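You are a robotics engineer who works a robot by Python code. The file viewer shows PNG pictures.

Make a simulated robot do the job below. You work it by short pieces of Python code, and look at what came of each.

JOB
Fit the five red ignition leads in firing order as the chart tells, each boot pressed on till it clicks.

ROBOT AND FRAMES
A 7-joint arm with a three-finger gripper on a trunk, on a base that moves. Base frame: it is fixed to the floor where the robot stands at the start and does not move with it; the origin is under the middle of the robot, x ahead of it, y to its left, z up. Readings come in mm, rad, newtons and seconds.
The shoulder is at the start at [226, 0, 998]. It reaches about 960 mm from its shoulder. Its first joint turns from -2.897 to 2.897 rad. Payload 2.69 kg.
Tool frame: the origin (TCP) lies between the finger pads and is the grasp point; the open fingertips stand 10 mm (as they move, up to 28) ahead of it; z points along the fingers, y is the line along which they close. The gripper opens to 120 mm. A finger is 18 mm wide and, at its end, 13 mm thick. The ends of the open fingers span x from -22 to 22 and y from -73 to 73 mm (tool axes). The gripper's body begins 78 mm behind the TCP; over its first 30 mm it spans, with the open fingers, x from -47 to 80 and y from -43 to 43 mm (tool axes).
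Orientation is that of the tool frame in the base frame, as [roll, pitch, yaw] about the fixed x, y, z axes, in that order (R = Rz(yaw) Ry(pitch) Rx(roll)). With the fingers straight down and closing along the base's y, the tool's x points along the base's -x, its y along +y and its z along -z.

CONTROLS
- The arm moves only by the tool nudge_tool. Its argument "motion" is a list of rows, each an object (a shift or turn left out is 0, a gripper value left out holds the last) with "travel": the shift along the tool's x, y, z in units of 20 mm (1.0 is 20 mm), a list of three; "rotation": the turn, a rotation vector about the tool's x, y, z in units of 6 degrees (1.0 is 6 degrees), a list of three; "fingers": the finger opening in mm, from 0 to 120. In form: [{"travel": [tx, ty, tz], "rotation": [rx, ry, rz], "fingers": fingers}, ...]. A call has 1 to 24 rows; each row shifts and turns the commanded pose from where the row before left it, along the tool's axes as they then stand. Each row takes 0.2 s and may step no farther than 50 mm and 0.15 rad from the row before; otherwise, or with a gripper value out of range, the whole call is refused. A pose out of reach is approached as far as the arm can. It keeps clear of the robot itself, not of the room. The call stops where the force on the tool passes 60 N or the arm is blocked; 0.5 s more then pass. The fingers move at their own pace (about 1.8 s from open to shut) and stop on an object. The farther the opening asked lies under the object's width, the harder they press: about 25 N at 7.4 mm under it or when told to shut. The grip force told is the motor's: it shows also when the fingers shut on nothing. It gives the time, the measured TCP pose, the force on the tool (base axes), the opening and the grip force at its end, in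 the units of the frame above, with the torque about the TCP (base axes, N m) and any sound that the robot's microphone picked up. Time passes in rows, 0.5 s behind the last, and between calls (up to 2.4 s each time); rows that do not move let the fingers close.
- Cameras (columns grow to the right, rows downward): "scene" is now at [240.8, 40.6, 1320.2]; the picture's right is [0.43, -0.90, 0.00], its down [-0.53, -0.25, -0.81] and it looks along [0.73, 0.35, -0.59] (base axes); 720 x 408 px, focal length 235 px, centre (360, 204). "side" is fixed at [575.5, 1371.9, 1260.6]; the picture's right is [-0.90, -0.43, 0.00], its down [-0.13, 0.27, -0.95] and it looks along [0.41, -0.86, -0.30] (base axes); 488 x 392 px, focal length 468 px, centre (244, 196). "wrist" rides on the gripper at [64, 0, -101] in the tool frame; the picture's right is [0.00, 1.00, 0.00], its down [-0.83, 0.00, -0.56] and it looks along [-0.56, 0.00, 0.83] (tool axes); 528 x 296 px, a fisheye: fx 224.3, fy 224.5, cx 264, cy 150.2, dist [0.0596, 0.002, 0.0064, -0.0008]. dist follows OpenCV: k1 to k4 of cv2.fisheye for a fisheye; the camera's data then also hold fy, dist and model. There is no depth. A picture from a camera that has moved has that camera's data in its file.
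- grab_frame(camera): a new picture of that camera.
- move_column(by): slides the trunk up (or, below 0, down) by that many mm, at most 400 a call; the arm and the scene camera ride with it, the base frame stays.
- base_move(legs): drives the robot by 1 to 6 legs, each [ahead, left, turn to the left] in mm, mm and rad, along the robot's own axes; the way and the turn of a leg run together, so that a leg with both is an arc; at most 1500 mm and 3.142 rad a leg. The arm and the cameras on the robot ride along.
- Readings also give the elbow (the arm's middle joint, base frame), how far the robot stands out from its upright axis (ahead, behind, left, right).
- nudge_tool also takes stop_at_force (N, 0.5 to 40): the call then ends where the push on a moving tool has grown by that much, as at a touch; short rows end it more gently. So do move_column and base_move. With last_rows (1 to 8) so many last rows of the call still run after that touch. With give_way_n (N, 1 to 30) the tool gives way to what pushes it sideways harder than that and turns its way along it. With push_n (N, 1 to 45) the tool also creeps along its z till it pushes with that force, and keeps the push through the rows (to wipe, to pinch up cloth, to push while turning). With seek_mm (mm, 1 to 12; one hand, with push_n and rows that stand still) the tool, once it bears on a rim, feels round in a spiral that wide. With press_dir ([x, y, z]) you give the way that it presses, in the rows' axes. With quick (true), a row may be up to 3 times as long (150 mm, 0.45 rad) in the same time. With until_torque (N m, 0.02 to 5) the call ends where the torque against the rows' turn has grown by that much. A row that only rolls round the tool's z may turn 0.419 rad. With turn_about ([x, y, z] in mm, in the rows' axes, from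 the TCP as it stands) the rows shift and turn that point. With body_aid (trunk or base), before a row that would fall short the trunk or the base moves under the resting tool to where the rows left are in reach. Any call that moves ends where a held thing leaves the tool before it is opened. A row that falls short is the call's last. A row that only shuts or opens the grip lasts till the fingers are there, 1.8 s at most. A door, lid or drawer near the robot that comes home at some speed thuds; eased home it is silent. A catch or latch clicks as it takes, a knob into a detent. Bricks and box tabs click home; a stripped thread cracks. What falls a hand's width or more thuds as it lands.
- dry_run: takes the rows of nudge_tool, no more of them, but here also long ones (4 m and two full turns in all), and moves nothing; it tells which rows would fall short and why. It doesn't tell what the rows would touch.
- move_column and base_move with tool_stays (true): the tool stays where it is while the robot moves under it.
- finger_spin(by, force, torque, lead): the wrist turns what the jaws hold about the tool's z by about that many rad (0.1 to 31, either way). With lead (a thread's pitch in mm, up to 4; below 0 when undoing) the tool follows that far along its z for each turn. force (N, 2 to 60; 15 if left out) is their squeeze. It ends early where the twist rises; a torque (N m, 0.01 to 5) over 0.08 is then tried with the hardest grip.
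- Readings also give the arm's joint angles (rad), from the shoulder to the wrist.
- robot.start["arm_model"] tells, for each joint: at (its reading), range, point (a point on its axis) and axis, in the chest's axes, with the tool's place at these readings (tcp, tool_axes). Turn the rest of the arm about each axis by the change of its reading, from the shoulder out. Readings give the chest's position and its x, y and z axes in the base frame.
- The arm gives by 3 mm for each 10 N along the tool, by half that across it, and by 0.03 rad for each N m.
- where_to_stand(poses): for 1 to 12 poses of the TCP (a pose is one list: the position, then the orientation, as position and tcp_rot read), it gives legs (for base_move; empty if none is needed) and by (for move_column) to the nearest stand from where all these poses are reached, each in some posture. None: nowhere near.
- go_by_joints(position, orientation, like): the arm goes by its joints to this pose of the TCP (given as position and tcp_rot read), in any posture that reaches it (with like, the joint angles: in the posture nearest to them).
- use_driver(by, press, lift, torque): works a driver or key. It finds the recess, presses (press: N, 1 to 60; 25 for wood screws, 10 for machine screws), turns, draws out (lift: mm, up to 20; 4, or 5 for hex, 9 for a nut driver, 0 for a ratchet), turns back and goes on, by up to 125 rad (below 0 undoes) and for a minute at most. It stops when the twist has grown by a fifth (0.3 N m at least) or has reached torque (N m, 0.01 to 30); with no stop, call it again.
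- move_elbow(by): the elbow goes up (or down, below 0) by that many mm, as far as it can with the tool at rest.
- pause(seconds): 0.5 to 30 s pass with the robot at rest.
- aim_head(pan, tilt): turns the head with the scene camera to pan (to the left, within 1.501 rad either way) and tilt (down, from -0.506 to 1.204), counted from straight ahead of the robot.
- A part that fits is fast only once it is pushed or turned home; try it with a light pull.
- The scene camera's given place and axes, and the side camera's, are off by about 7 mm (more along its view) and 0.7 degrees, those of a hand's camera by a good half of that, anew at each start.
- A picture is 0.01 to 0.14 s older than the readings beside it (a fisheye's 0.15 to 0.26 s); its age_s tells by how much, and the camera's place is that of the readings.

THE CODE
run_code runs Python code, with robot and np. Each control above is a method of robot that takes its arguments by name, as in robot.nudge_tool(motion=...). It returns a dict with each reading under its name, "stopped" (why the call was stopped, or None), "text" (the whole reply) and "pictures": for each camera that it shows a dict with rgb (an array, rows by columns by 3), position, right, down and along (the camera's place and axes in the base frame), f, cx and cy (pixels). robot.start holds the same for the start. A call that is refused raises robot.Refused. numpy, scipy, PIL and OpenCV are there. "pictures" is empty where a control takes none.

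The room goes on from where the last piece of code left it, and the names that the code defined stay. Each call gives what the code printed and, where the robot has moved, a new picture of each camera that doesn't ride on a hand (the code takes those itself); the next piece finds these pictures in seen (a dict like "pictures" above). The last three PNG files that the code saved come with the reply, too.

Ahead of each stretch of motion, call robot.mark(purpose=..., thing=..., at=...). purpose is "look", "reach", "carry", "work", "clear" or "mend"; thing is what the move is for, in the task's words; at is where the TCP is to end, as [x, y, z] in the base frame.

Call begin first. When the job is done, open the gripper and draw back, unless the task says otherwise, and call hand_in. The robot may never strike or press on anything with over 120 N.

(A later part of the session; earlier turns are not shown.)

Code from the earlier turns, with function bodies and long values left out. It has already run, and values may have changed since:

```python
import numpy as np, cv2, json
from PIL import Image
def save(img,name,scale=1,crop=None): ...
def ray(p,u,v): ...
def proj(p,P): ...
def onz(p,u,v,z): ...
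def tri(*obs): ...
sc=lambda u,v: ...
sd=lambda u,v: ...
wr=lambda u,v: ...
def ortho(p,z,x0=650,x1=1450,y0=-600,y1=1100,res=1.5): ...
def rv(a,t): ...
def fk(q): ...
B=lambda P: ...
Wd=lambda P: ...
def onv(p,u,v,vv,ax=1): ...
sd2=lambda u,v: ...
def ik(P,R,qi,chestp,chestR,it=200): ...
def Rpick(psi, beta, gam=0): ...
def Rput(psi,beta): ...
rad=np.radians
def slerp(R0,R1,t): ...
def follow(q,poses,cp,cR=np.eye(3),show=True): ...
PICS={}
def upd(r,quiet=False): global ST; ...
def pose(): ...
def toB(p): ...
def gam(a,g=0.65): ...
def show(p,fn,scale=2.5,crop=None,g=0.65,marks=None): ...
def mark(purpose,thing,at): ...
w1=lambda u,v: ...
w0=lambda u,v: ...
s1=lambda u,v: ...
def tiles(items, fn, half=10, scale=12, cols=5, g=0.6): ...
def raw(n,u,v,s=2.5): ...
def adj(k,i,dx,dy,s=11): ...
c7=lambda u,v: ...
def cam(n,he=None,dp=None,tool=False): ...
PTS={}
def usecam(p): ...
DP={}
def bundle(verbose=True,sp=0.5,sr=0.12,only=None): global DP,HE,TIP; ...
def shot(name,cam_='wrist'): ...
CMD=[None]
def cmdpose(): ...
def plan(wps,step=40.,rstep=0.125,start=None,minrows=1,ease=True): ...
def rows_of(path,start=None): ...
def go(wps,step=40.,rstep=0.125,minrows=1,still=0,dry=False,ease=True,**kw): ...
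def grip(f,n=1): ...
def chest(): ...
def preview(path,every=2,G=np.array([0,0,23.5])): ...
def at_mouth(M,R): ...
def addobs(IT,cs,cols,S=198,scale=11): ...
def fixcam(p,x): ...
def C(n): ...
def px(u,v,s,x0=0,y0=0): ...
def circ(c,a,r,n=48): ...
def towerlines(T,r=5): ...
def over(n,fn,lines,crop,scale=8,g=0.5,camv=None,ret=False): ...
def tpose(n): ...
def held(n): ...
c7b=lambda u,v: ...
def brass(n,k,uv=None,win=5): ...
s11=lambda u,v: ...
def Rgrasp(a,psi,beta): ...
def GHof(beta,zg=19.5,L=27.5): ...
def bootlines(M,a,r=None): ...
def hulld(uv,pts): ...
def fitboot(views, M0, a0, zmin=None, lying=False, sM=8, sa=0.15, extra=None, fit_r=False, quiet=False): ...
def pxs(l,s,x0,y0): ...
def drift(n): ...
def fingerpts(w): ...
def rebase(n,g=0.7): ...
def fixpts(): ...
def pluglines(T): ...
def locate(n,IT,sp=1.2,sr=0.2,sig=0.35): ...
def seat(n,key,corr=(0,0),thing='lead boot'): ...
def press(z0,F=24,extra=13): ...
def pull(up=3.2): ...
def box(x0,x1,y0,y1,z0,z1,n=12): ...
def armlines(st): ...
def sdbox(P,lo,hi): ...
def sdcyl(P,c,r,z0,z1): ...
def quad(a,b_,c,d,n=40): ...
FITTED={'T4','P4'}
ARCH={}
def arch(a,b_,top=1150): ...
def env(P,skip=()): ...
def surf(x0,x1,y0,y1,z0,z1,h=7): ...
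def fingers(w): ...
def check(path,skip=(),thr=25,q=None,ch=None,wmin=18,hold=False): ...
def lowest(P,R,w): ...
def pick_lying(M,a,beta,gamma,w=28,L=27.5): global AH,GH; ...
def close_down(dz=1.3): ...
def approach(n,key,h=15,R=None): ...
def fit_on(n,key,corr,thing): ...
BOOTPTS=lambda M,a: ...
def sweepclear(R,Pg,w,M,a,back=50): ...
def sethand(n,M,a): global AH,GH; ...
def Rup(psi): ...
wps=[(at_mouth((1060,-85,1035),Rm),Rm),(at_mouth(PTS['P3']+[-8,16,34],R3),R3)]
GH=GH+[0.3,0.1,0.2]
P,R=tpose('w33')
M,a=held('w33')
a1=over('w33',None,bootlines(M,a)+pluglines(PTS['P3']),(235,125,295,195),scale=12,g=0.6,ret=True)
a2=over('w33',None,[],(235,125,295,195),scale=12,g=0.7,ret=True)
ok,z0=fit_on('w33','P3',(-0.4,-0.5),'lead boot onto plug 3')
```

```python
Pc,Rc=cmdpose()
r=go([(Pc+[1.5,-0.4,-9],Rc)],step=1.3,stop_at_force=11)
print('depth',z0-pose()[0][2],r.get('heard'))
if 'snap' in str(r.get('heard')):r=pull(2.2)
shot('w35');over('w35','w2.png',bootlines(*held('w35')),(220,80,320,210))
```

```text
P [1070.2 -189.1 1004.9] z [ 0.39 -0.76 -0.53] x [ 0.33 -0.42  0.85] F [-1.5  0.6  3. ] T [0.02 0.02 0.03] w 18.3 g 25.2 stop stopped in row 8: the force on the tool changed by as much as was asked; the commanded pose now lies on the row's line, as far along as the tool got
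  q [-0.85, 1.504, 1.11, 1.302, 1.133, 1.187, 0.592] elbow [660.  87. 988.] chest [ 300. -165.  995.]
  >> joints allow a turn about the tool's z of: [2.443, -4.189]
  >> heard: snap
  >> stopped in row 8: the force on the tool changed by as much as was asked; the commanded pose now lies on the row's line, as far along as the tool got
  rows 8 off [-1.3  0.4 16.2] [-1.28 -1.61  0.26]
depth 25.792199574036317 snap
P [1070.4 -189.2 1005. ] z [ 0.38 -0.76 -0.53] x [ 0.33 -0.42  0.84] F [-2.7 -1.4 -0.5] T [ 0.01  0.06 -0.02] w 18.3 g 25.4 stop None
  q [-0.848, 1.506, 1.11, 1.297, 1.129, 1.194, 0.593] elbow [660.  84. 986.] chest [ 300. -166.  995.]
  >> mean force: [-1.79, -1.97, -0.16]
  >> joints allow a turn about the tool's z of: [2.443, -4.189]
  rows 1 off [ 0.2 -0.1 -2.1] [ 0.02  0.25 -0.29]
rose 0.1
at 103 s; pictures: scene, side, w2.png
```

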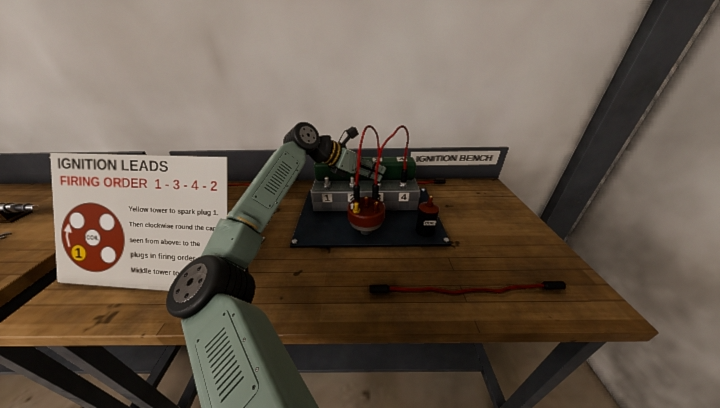

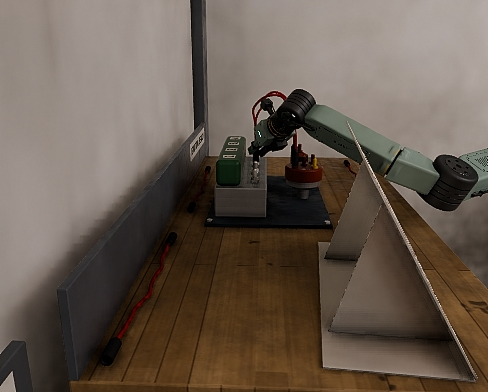

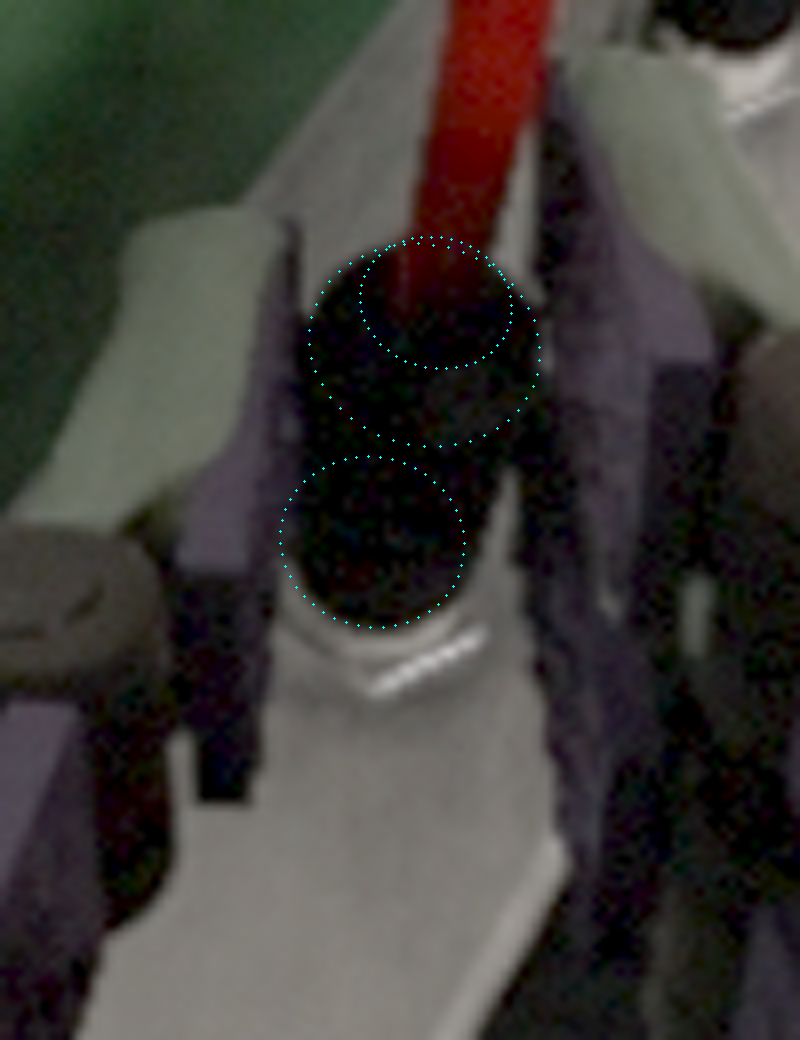

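```python
Pc,Rc=cmdpose();r=go([(Pc+[-0.5,-0.5,2.8],Rc)],step=3,still=2)
if r['contact_force'][2]<-2.5 and not r.get('heard'):
    FITTED.add('P3');ARCH.pop('3free');ARCH['3']=arch('T3','P3',1160)
    Pc,Rc=cmdpose();Pe=Pc-Rc[:,2]*70+[-4,0,10];mark('clear','lead boot on plug 3',Pe)
    grip(23)
    go([(Pe,Rc,30)],step=30)
    show(shot('w36'),'w.png');show(shot('s36','scene'),'s.png',2)
print('wall',onz(C('w0'),70,0,0),onz(C('w0'),142,122,0))
print('E mouth',tri((C('w15'),*px(994,291,2.5)),(C('w18'),*px(1004,233,2.5)),(C('w1'),*px(490,661,2.5))),onz(C('w15'),*px(994,291,2.5),869),onz(C('w18'),*px(1004,233,2.5),869))
print('E top',onz(C('w15'),*px(937,282,2.5),869),onz(C('w18'),*px(947,222,2.5),869))
print('board foot',onz(C('w15'),*px(1202,330,2.5),860),onz(C('w15'),*px(1000,272,2.5),860),onz(C('w31'),*px(500,196,2.5),860),onz(C('w31'),*px(82,262,2.5),860))
print('board top',tri((C('w15'),*px(1314,237,2.5)),(C('w7'),*px(791,17,2.5)),(C('w11'),*px(783,35,2.5))))
print('D',onz(C('w31'),*px(504,221,2.5),869),onz(C('w31'),*px(441,227,2.5),869))
```

```text
P [1071.4 -188.6 1005.1] z [ 0.38 -0.75 -0.54] x [ 0.34 -0.43  0.84] F [-3.1  1.1 -9.4] T [ 0.24  0.15 -0.08] w 18.3 g 25.3 stop None
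  q [-0.846, 1.515, 1.112, 1.295, 1.133, 1.197, 0.586] elbow [662.  84. 992.] chest [ 301. -165.  995.]
  >> mean force: [-1.99, -0.56, -9.37]
  >> joints allow a turn about the tool's z of: [2.443, -4.189]
  rows 1 off [ 1.7  1.  -4.8] [ 0.55  0.51 -0.04]
P [1071.2 -188.7 1006. ] z [ 0.38 -0.75 -0.54] x [ 0.34 -0.43  0.83] F [ 0.3 -0.4  0.1] T [-0.03  0.01 -0.01] w 22.7 g 0.0 stop None
  q [-0.843, 1.518, 1.115, 1.292, 1.134, 1.199, 0.586] elbow [661.  79. 995.] chest [ 300. -165.  995.]
  >> mean force: [-0.47, -0.1, -1.56]
  >> joints allow a turn about the tool's z of: [2.443, -4.189]
P [1039.1 -135.2 1056.7] z [ 0.39 -0.76 -0.53] x [ 0.33 -0.42  0.84] F [0.4 0.  0.3] T [-0.04 -0.02  0.02] w 29.8 g 0.0 stop None
  q [-0.941, 1.562, 1.038, 1.3, 1.065, 1.3, 0.593] elbow [ 633.  108. 1011.] chest [ 300. -165.  995.]
  >> joints allow a turn about the tool's z of: [2.443, -4.189]
  rows 6 off [ 0.5  1.4 -0. ] [0.21 0.2  0.01]
wall [  -65.03 -1267.58     0.  ] [  751.92 -1258.96     0.  ]
E mouth (array([1251.69, -481.58,  868.93]), [0.9, 0.3, 1.1]) [1251.8  -482.54  869.  ] [1252.   -481.87  869.  ]
E top [1245.53 -436.98  869.  ] [1246.51 -437.25  869.  ]
board foot [1290.56 -709.37  860.  ] [1280.19 -494.74  860.  ] [1279.87  132.05  860.  ] [1278.74  586.59  860.  ]
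board top (array([1286.01, -697.64,  992.4 ]), [1.2, 4.8, 6.0])
D [1249.37  123.75  869.  ] [1248.99  170.25  869.  ]
at 108 s; pictures: scene, side, w.png, s.png
```

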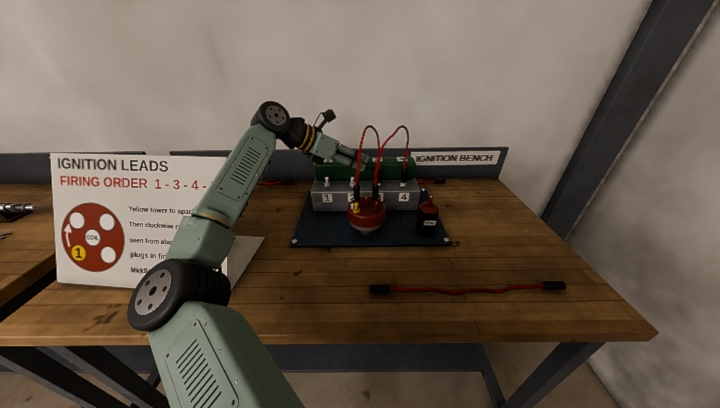

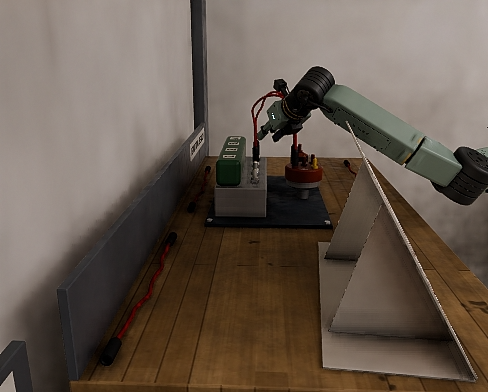

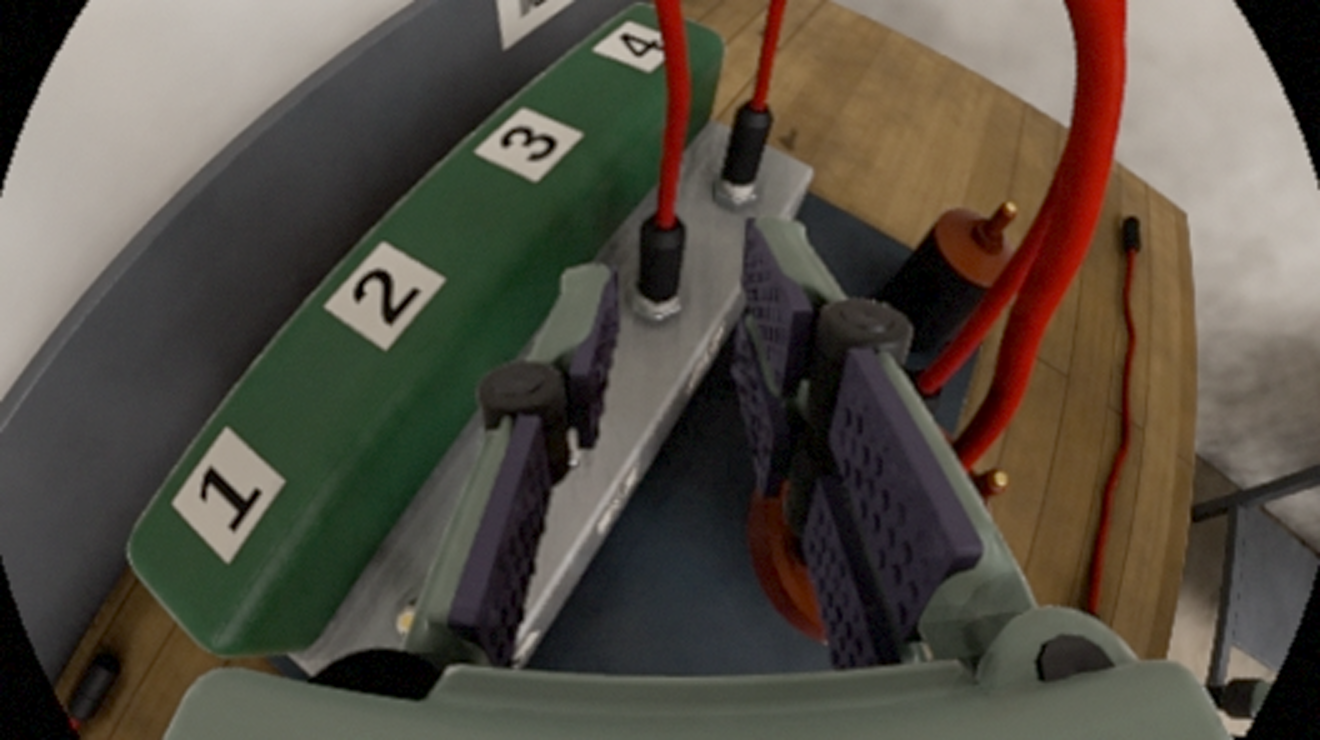

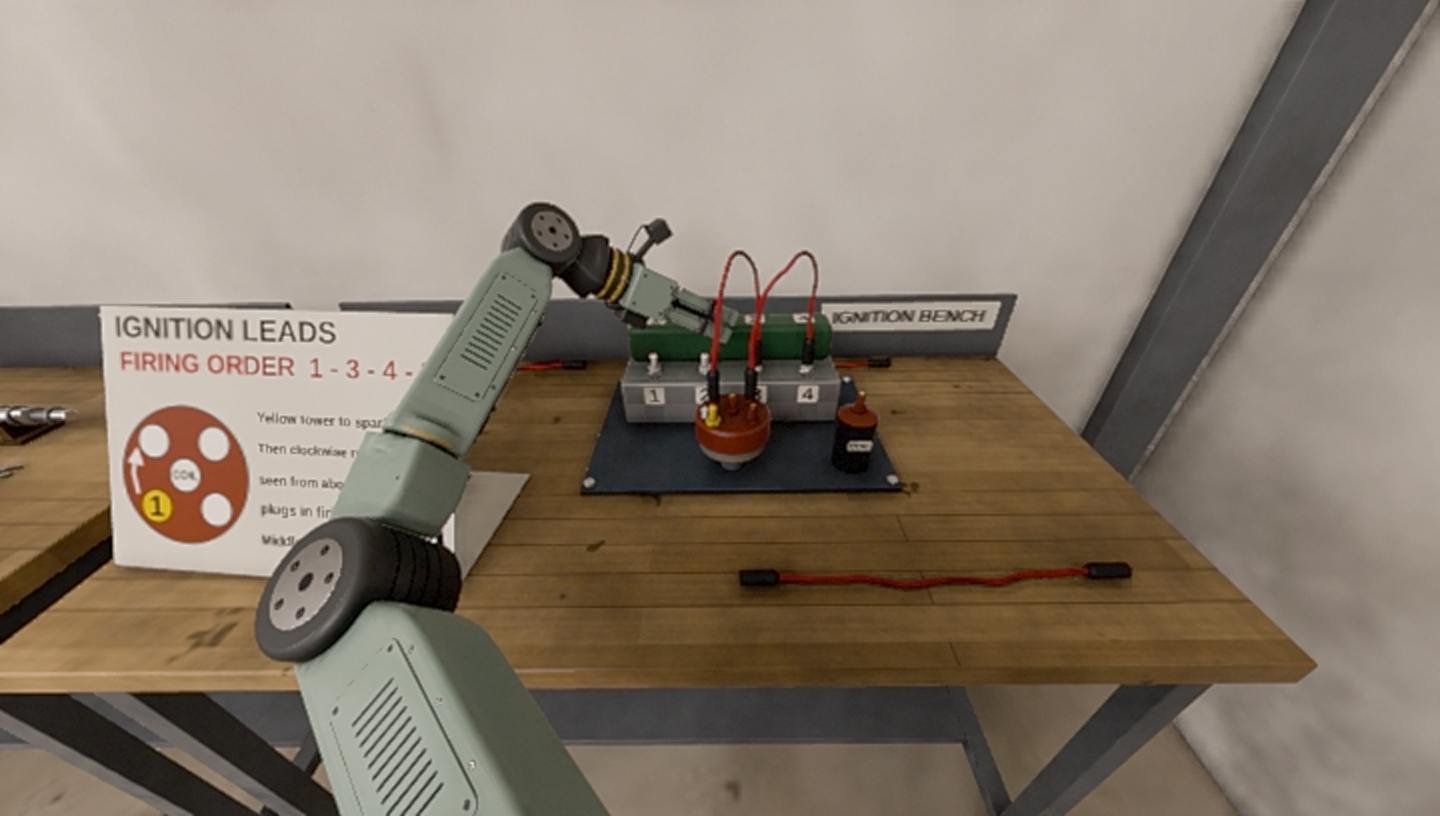

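```python
_env0=env
def env(P,skip=()):
    d=_env0(P,skip)
    if 'board' in d:
        Q=P.copy();Q[:,0]=P[:,0]-(1281-(P[:,1]+495)*0.008);d['board']=sdbox(Q,(0,-720,860),(100,590,992))
    return d
rebase('w36',0.9)
def shift(path,dv):return [(P+dv,R,f) for P,R,f in path]
def baseride(P,R,q,cp,dv,thr=40):
    for t_ in np.linspace(0,1,5)[1:]:check([(P+np.array(dv)*t_,R,30)],thr=thr,q=q,ch=(cp+np.array(dv)*t_,np.eye(3)))
Pc,Rc=cmdpose();Rt=Rput(rad(-5),rad(55))
wps1=[((985,-60,1075),slerp(Rc,Rt,0.25)),((880,-70,1050),slerp(Rc,Rt,0.7)),((815,-150,1020),Rt)]
path=go(wps1,dry=True);q1=check(path,thr=45);print(q1)
cp=chest()[0];dv=np.array([120,-370,0.])
baseride(path[-1][0],Rt,q1,cp,dv)
B5=rad(6);GH,AH=GHof(B5,24.8,27.5);Me=np.array([1251.9,-482,869.]);Re=Rpick(rad(278),B5,rad(-12));print('z',Re[:,2])
if Re[0,2]<0:Re=Rpick(rad(278),B5,rad(12));print('z',Re[:,2])
Pe=Me-Re@GH
wps2=[((1090,-525,1010),slerp(Rt,Re,0.55)),(Pe-Re[:,2]*60+[-6,0,0],Re,30)]
p2=plan(wps2,start=(path[-1][0]+dv,Rt));q2=check(p2+[(Pe-Re[:,2]*30,Re,26),(Pe,Re,26)],thr=40,q=q1,ch=(cp+dv,np.eye(3)));print(q2)
```

```text
12 every row is in reach
rows 12 ik err 0.000 qmin [-1.55  1.57  1.03  1.32  1.07  1.18 -0.95] qmax [-0.96  2.08  1.07  2.31  1.33  1.32  0.57] end elbow [ 448.  138. 1187.] wrist [ 680. -138. 1213.]
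fing-arch3 21@0; fore-chart 26@1; fing-T3 33@1; wrist-chart 45@2
[-1.51  2.08  1.03  2.31  1.33  1.19 -0.95]
rows 1 ik err 0.000 qmin [-1.51  2.08  1.03  2.31  1.33  1.19 -0.95] qmax [-1.51  2.08  1.03  2.31  1.33  1.19 -0.95] end elbow [ 478.   45. 1187.] wrist [ 710. -231. 1213.]

rows 1 ik err 0.000 qmin [-1.51  2.08  1.03  2.31  1.33  1.19 -0.95] qmax [-1.51  2.08  1.03  2.31  1.33  1.19 -0.95] end elbow [ 508.  -47. 1187.] wrist [ 740. -323. 1213.]

rows 1 ik err 0.000 qmin [-1.51  2.08  1.03  2.31  1.33  1.19 -0.95] qmax [-1.51  2.08  1.03  2.31  1.33  1.19 -0.95] end elbow [ 538. -140. 1187.] wrist [ 770. -416. 1213.]

rows 1 ik err 0.000 qmin [-1.51  2.08  1.03  2.31  1.33  1.19 -0.95] qmax [-1.51  2.08  1.03  2.31  1.33  1.19 -0.95] end elbow [ 568. -232. 1187.] wrist [ 800. -508. 1213.]

z [-0.19 -0.13 -0.97]
z [ 0.22 -0.07 -0.97]
rows 20 ik err 0.000 qmin [-1.5   1.85  1.04  0.8   1.18  1.18 -1.95] qmax [-0.55  2.16  1.76  2.29  1.33  1.47 -0.98] end elbow [ 835. -383. 1089.] wrist [1191. -435. 1122.]
fing-table -0@19; fing-board 4@19; body-board 10@19; cam-cover 30@18
[-0.55  1.85  1.76  0.8   1.22  1.4  -1.94]
at 108 s; pictures: scene, side
```

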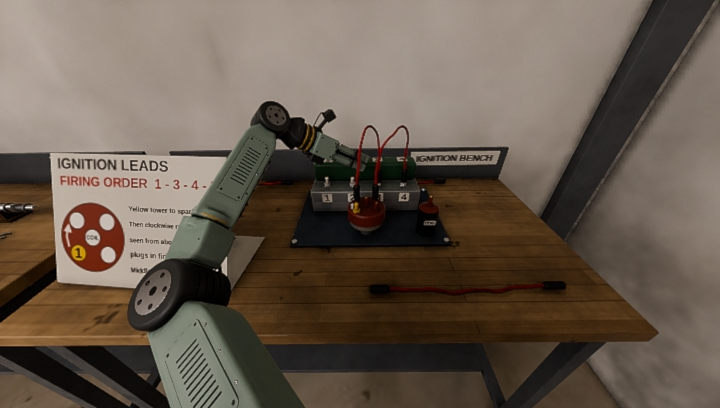

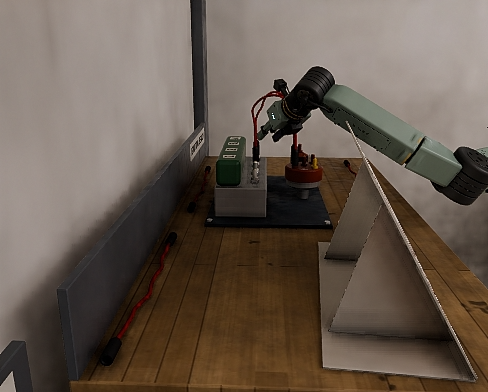

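```python
def drive(a,l,**kw):
    r=upd(robot.base_move(legs=[[float(a),float(l),0.0]],**kw));CMD[0]=None;return r
mark('reach','right boot of the back right lead',Pe)
r=go(wps1)
if not r['stopped']:
    r=drive(120,-370)
    shot('w37');rebase('w37',1.0)
    path=go(wps2,dry=True);check(path,thr=40)
    show(PICS['w37'],'w.png')
```

```text
P [ 815.3 -152.1 1017.9] z [ 0.57 -0.05 -0.82] x [ 0.81 -0.07  0.58] F [-0.3 -0.4  0. ] T [-0.01 -0.01  0.04] w 29.8 g 0.0 stop None
  q [-1.386, 1.899, 0.988, 2.316, 1.443, 1.393, -1.0] elbow [ 491.  158. 1132.] chest [ 300. -165.  996.]
  >> joints allow a turn about the tool's z of: [4.014, -1.396]
  rows 12 off [ 0.3 -2.1 -2.1] [-0.14 -0.23 -0.07]
P [ 930.1 -526.9 1019.5] z [ 0.57 -0.06 -0.82] x [ 0.81 -0.08  0.58] F [-0.2  0.5  0.5] T [-0.01 -0.04 -0.02] w 29.8 g 0.0 stop None
  q [-1.386, 1.899, 0.988, 2.314, 1.442, 1.393, -0.997] elbow [ 608. -217. 1134.] chest [ 414. -537.  995.]
18 every row is in reach
rows 18 ik err 0.000 qmin [-1.37  1.87  1.    0.79  1.32  1.4  -1.94] qmax [-0.58  2.04  1.59  2.29  1.45  1.54 -1.03] end elbow [ 822. -381. 1101.] wrist [1172. -431. 1180.]
fing-board 21@17; cam-cover 31@17
at 114 s; pictures: scene, side, w.png
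```

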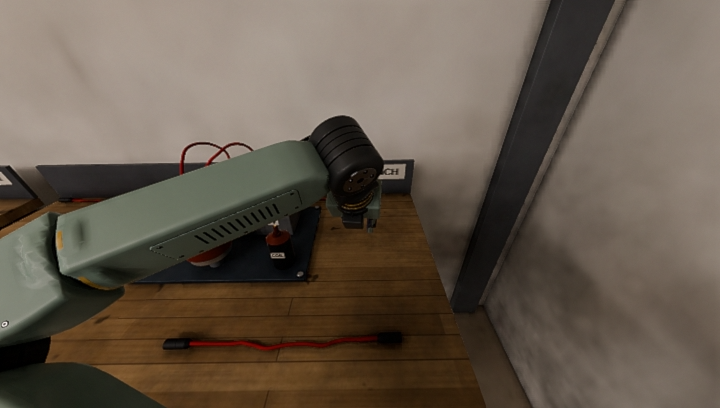

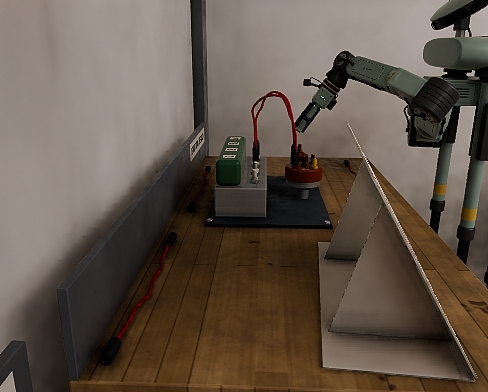

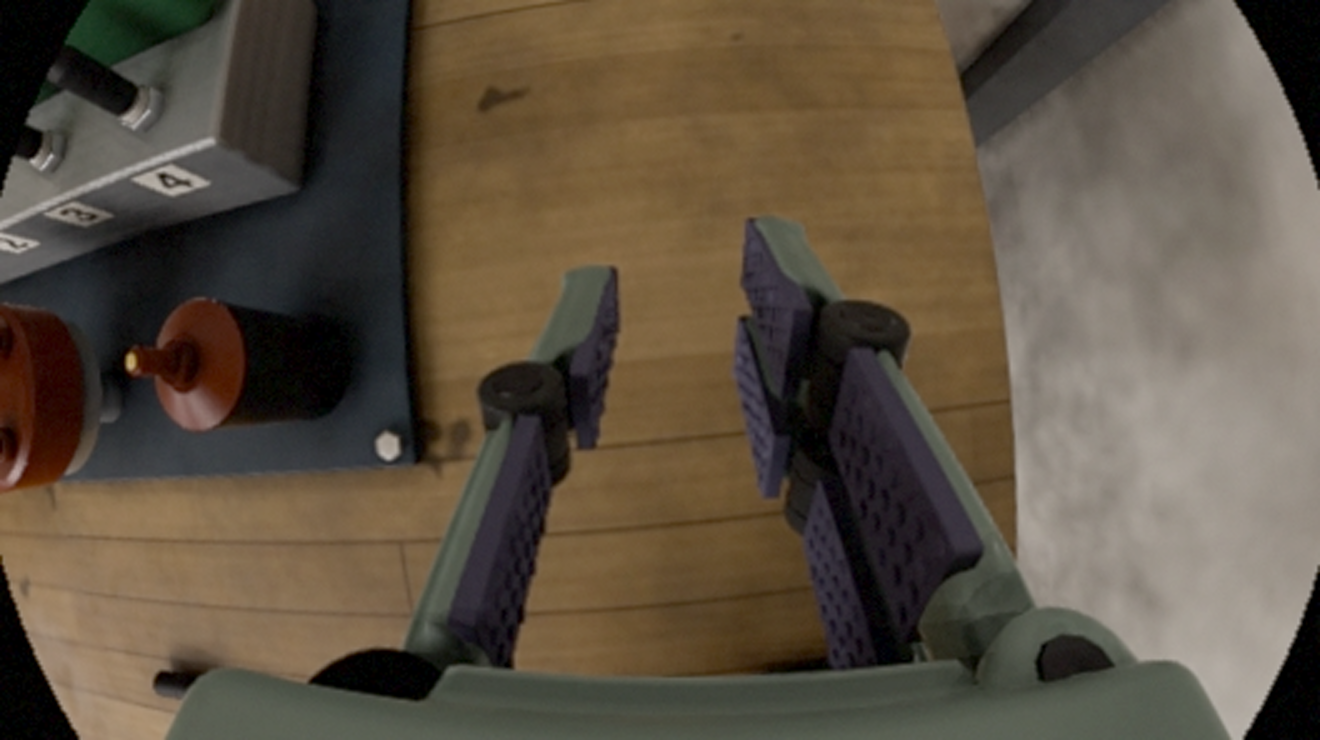

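```python
IT=[brass('w37',k,win=4) for k in('CO','sFR')];print(IT,proj(C('w37'),PTS['CO']),proj(C('w37'),PTS['sFR']));locate('w37',IT,sp=3)
if np.abs(DP['w37'][:3]).max()<5:
    go(wps2)
    shot('w38');print(drift('w38'));show(PICS['w38'],'w.png')
    over('w38','w2.png',bootlines(Me,[np.cos(rad(278)),np.sin(rad(278)),0]),(220,40,320,150),g=0.55)
```

```text
[['w37', np.float64(51.957958315631764), np.float64(144.36063829974435), 'CO'], ['w37', np.float64(154.48018944666563), np.float64(180.64209620101298), 'sFR']] [[ 52.91 142.71]] [[156.05 177.13]]
dp [ 1.46 -2.1   0.39 -0.06 -0.56  0.09] res [-0.1  0.3  0.2 -1.3]
P [1222.8 -449.2  951.1] z [ 0.22 -0.07 -0.97] x [-0.12  0.99 -0.1 ] F [-0.2  0.5 -0.2] T [ 0.    0.01 -0.05] w 29.8 g 0.1 stop None
  q [-0.588, 1.817, 1.459, 0.812, 1.452, 1.585, -1.958] elbow [ 826. -379. 1086.] chest [ 415. -538.  996.]
  >> joints allow a turn about the tool's z of: [4.887, -1.047]
  rows 18 off [-0.6 -0.8 -0.4] [ 0.22 -0.21 -0.07]
(array([-1. ,  0.7,  1. ]), array([ 0.1 , -0.18,  0.13]))
at 118 s; pictures: scene, side, w.png, w2.png
```

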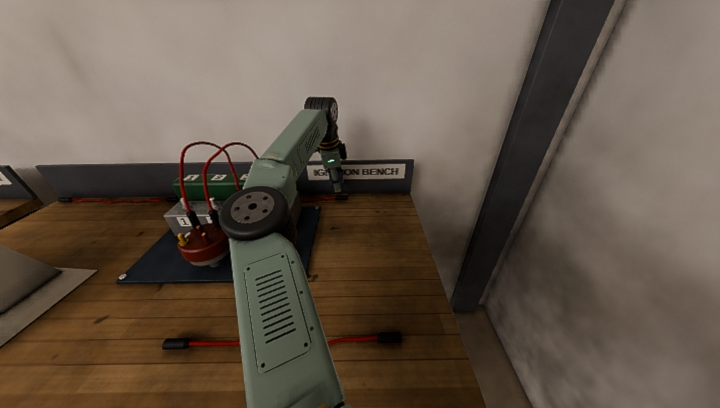

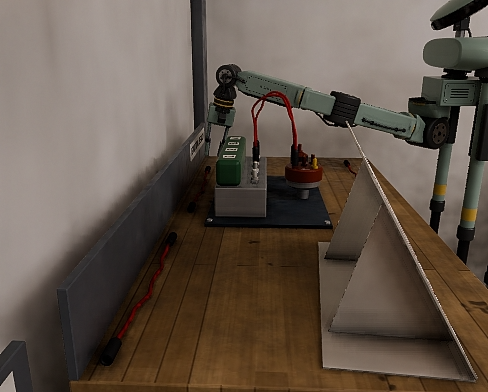

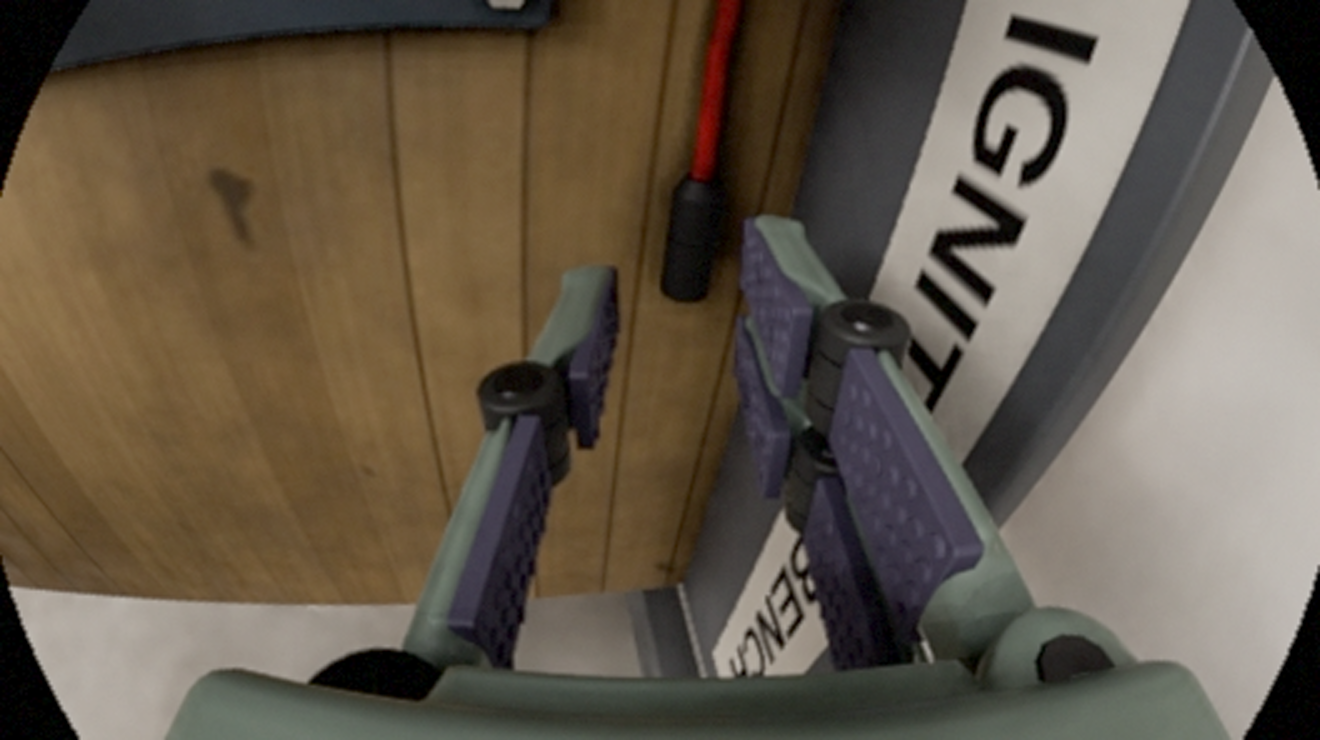

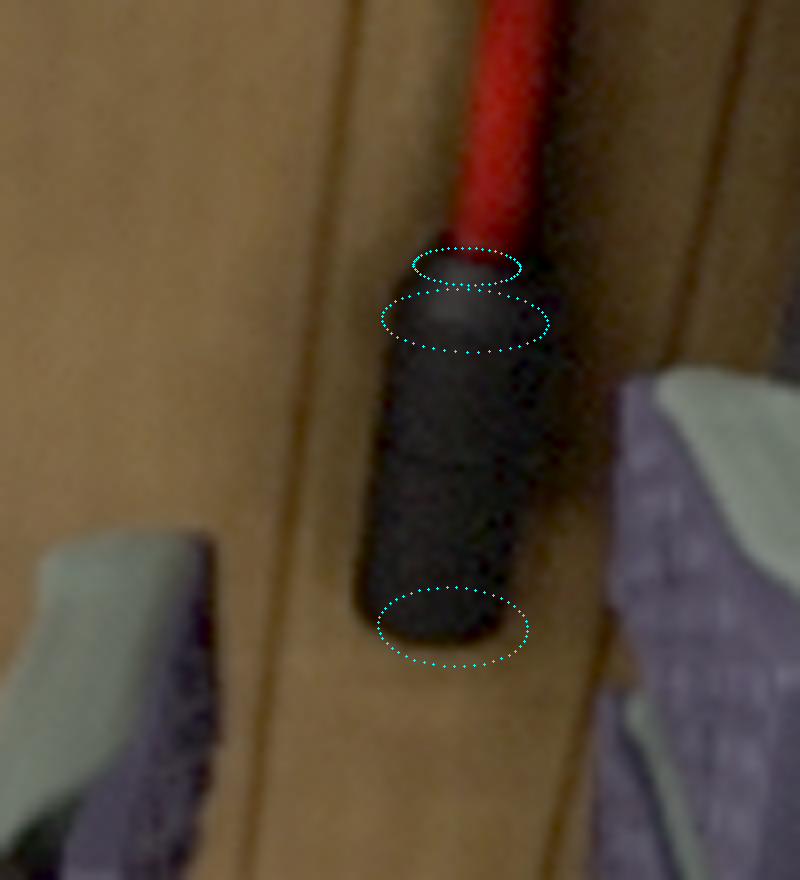

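```python
P,R=tpose('w38');DP['w38']=np.r_[(pose()[0]-P)*0.5,0,0,0]
V=(C('w38'),pxs([(393,305),(375,440),(355,585),(522,515),(505,608),(430,650),(378,637),(480,640),(545,390)],8,220,40),px(488,260,8,220,40))
Me,ae=fitboot([V],Me,[0,-1,0],zmin=860,lying=True,sa=0.3);print(np.degrees(np.arctan2(ae[1],ae[0])))
print('foot',[onz(C('w38'),*px(*uv,2.5),860).round(1) for uv in((840,2),(800,200),(683,582))])
for uv in((1240,12),(1110,250),(965,465)):
    o,d=ray(C('w38'),*px(*uv,2.5));print('top edge',(o+d*(992-o[2])/d[2]).round(1),(o+d*(1281-o[0])/d[0]).round(1))
over('w38','w2.png',bootlines(Me,ae),(245,55,305,130),scale=10,g=0.55)
rebase('w38')
Re=Rpick(np.arctan2(ae[1],ae[0]),B5,rad(12));Pe=Me-Re@GH;check([(Pe-Re[:,2]*30,Re,26),(Pe,Re,26)],thr=40)
```

```text
M [1248.5 -480.7  868.7] a [ 0.02 -1.   -0.  ] r 8.69 sd [0.36 0.51 0.72 0.01 0.01 0.05] cost 1.9
-88.93485313065246
foot [array([1286.2, -373.1,  860. ]), array([1290.2, -444.9,  860. ]), array([1289.8, -706.4,  860. ])]
top edge [1276.5 -358.8  992. ] [1281.  -357.7  989.5]
top edge [1270.2 -397.5  992. ] [1281.  -399.9  985.6]
top edge [1265.6 -442.   992. ] [1281.  -454.6  982.2]
rows 2 ik err 0.000 qmin [-0.54  1.73  1.47  0.71  1.46  1.52 -1.78] qmax [-0.53  1.77  1.48  0.72  1.47  1.56 -1.78] end elbow [ 840. -391. 1057.] wrist [1194. -427. 1122.]
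fing-table -1@1; fing-board 6@1; body-board 12@1; cam-cover 31@0; cam-board 39@1
at 118 s; pictures: w2.png
```

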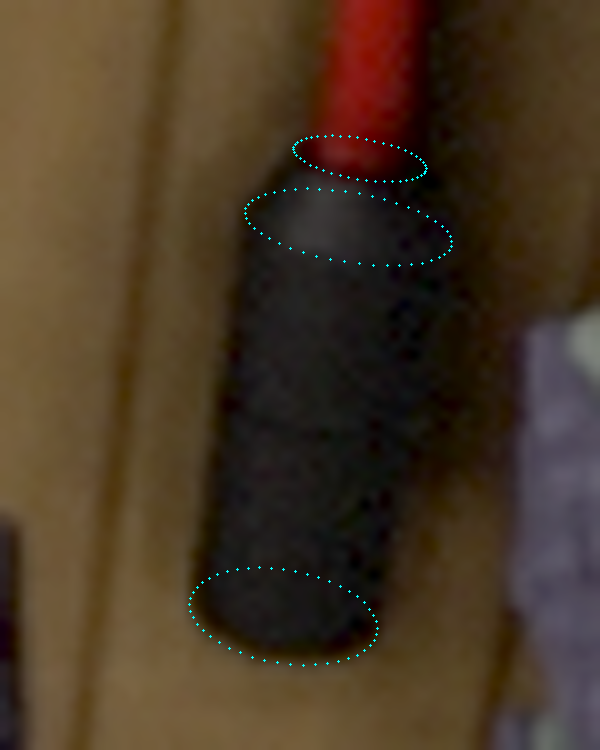

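```python
B5=rad(7)
Pe,Re=pick_lying(Me,ae,B5,rad(9),w=27)
shot('w39');over('w39','w.png',bootlines(Me,ae),(220,70,320,180),g=0.5)
print(drift('w39'))
if abs(pose()[0][2]-Pe[2])<3:
    close_down(1.5)
    shot('w40');over('w40','w2.png',bootlines(*held('w40')),(220,70,320,180),g=0.5)
```

```text
grasp [1244.11 -450.32  892.68] axis depth zg 24.41132331325298
P [1242.8 -450.9  899.4] z [ 0.15 -0.12 -0.98] x [ 0.    0.99 -0.12] F [-0.3  0.1  0.5] T [0.01 0.01 0.  ] w 26.8 g 0.0 stop None
  q [-0.436, 1.744, 1.489, 0.52, 1.454, 1.595, -1.688] elbow [ 850. -424. 1058.] chest [ 415. -538.  996.]
  >> joints allow a turn about the tool's z of: [4.712, -1.222]
  rows 6 off [-0.2 -1.5 -0.1] [ 0.1   0.21 -0.04]
P [1243.3 -452.7  893.1] z [ 0.15 -0.12 -0.98] x [-0.    0.99 -0.12] F [-0.2  0.1  0.5] T [ 0.01  0.04 -0.02] w 26.8 g 0.0 stop stopped in row 8: the force on the tool changed by as much as was asked; the commanded pose now lies on the row's line, as far along as the tool got
  q [-0.433, 1.737, 1.492, 0.52, 1.456, 1.585, -1.689] elbow [ 851. -424. 1054.] chest [ 415. -538.  996.]
  >> joints allow a turn about the tool's z of: [4.712, -1.222]
  >> stopped in row 8: the force on the tool changed by as much as was asked; the commanded pose now lies on the row's line, as far along as the tool got
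  rows 9 off [-1.5 -1.9  4.3] [0.1  0.21 0.02]
(array([2. , 1.6, 0.1]), array([ 0.02, -0.03,  0.22]))
P [1243.7 -452.2  892.2] z [ 0.15 -0.12 -0.98] x [-0.    0.99 -0.12] F [0.2 0.  0.3] T [-0.02 -0.03 -0.01] w 17.3 g 24.8 stop None
  q [-0.429, 1.735, 1.492, 0.513, 1.457, 1.585, -1.686] elbow [ 852. -425. 1055.] chest [ 415. -538.  996.]
  >> joints allow a turn about the tool's z of: [4.712, -1.222]
at 123 s; pictures: scene, side, w.png, w2.png
```

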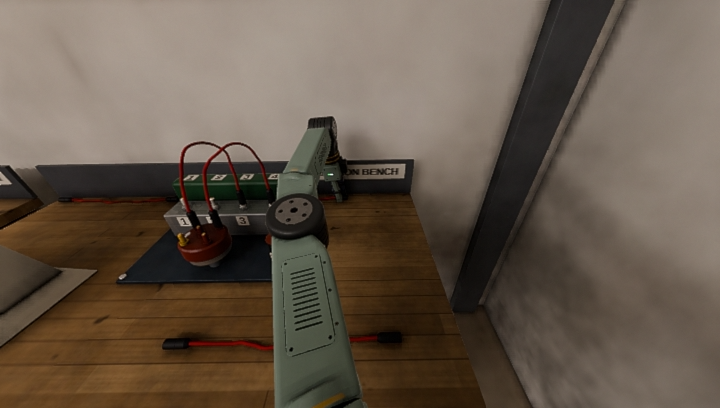

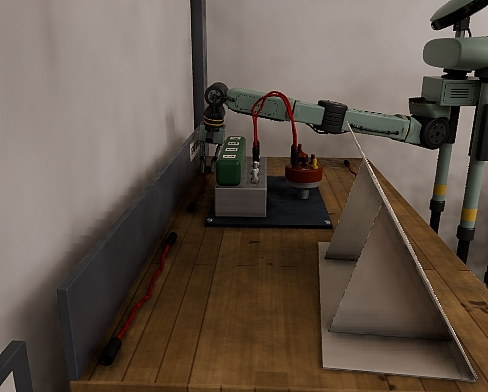

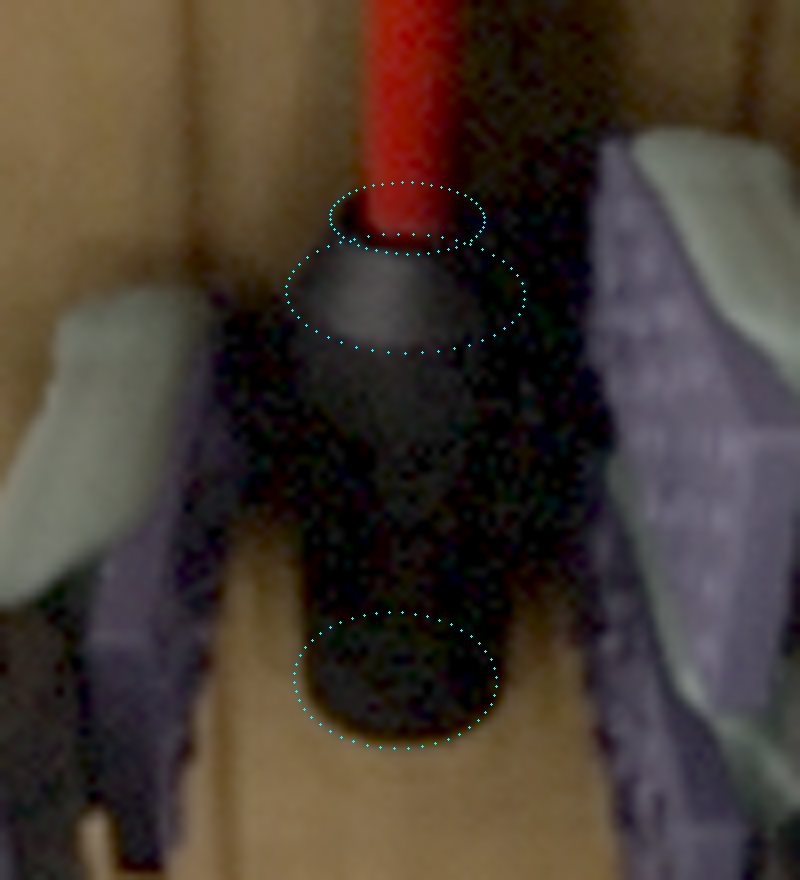

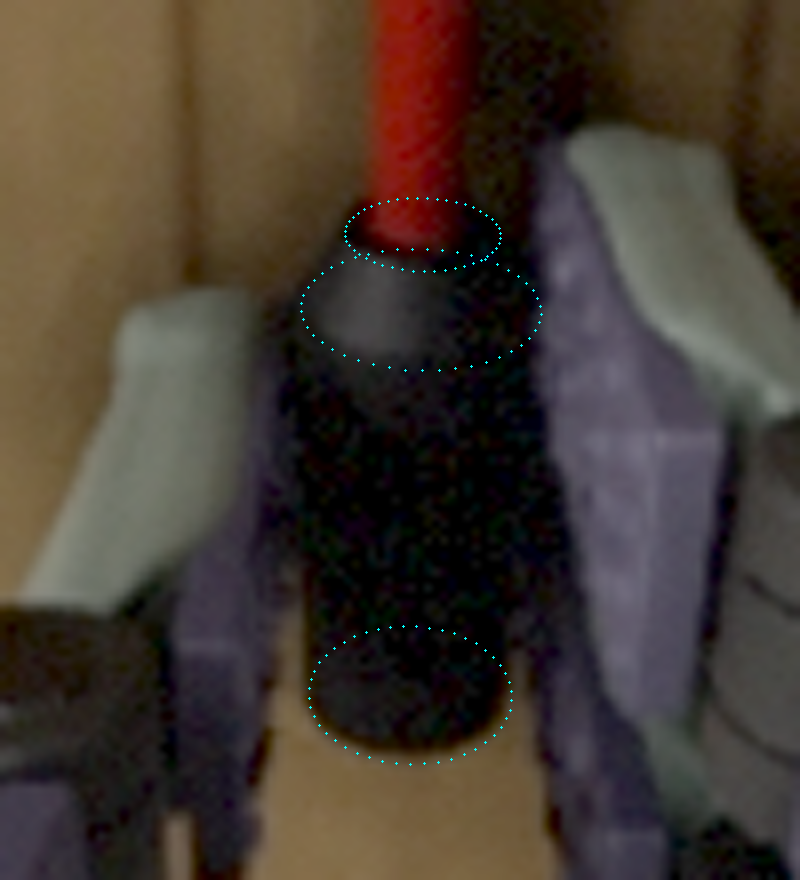

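```python
rebase('w40',0.9);GH,AH=GHof(B5,24.3,26.8);GH=GH+[0,-0.3,0]
Pc,Rc=cmdpose()
def Rt_(hd,tau,beta=None):return Rput(rad(hd),(B5 if beta is None else beta)+rad(tau))
Ra=Rt_(36,62)
wpsA=[(Pc+[-22,-35,55],slerp(Rc,Ra,0.12)),(at_mouth((1155,-610,955),slerp(Rc,Ra,0.55)),slerp(Rc,Ra,0.55)),(at_mouth((1060,-675,970),Ra),Ra)]
pA=go(wpsA,dry=True);qA=check(pA,thr=40,hold=True);print(qA)
cp=chest()[0];dv=np.array([-178,108,0.])
R1=Rup(rad(-45))
wpsC=[(at_mouth((785,-500,1000),Rt_(-2,42)),Rt_(-2,42)),(at_mouth((770,-350,1020),Rt_(-32,24)),Rt_(-32,24)),(at_mouth((835,-190,1030),Rt_(-45,6)),Rt_(-45,6)),(at_mouth(PTS['TC']+[-34,34,36],R1),R1)]
pC=plan(wpsC,start=(pA[-1][0]+dv,Ra));qC=check(pC,thr=40,q=qA,ch=(cp+dv,np.eye(3)),hold=True);print(qC)
check([(at_mouth(PTS['TC']+[0,0,z],R1),R1,23) for z in(16,-21)],thr=25,q=qC,ch=(cp+dv,np.eye(3)))
```

```text
12 every row is in reach
rows 12 ik err 0.000 qmin [-0.51  1.75  1.44  0.56  1.45  1.6  -1.75] qmax [-0.45  2.03  1.49  1.53  1.48  1.75 -1.66] end elbow [ 813. -416. 1160.] wrist [1004. -716. 1225.]
body-board 9@0; boot-table 9@0; fing-table 10@0; fing-board 13@0; boot-board 27@0; cam-board 35@0
[-0.51  2.03  1.44  1.53  1.48  1.75 -1.66]
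rows 21 ik err 0.000 qmin [-1.54  1.13  0.66  1.24  1.09  1.28 -1.66] qmax [-0.52  2.06  1.42  2.37  1.65  1.75  0.9 ] end elbow [ 467. -108.  893.] wrist [ 732.   50. 1082.]
boot-T1 35@20
[-1.25  1.2   0.66  1.24  1.09  1.38  0.9 ]
rows 2 ik err 0.000 qmin [-1.21  1.11  0.69  1.27  1.13  1.3   0.9 ] qmax [-1.19  1.17  0.71  1.28  1.14  1.3   0.95] end elbow [ 478. -126.  858.] wrist [ 766.   16. 1025.]
fing-T3 3@1; fing-T2 5@1; fing-TC 5@1; fing-T1 6@1; fing-arch3 9@0; fing-cap 10@1; fing-T4 24@1
at 123 s; pictures: scene, side
```

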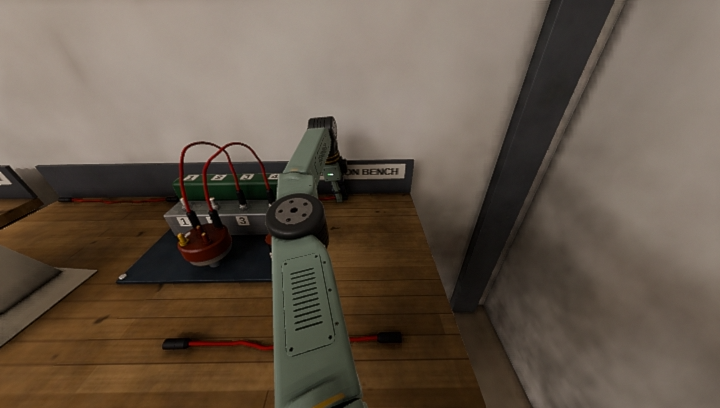

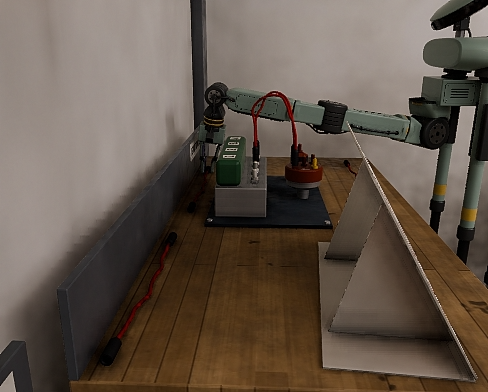

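```python
mark('carry','coil lead to the middle tower',at_mouth(PTS['TC']+[0,0,15],R1))
r=go(wpsA)
show(shot('w41'),'w.png');show(shot('s41','scene'),'s.png',4,(220,110,480,300));show(shot('d41','side'),'d.png',5,(170,80,400,250))
```

```text
P [1069.9 -666.4 1004.7] z [ 0.3   0.21 -0.93] x [0.76 0.55 0.36] F [ 0.4 -0.1 -0.3] T [-0.02 -0.   -0.01] w 18.0 g 24.7 stop None
  q [-0.515, 2.039, 1.44, 1.541, 1.473, 1.74, -1.663] elbow [ 811. -417. 1163.] chest [ 415. -538.  996.]
  >> joints allow a turn about the tool's z of: [4.538, -1.222]
  rows 12 off [-2.4  0.1 -0.6] [-0.2  -0.32 -0.21]
at 125 s; pictures: scene, side, w.png, s.png, d.png
```

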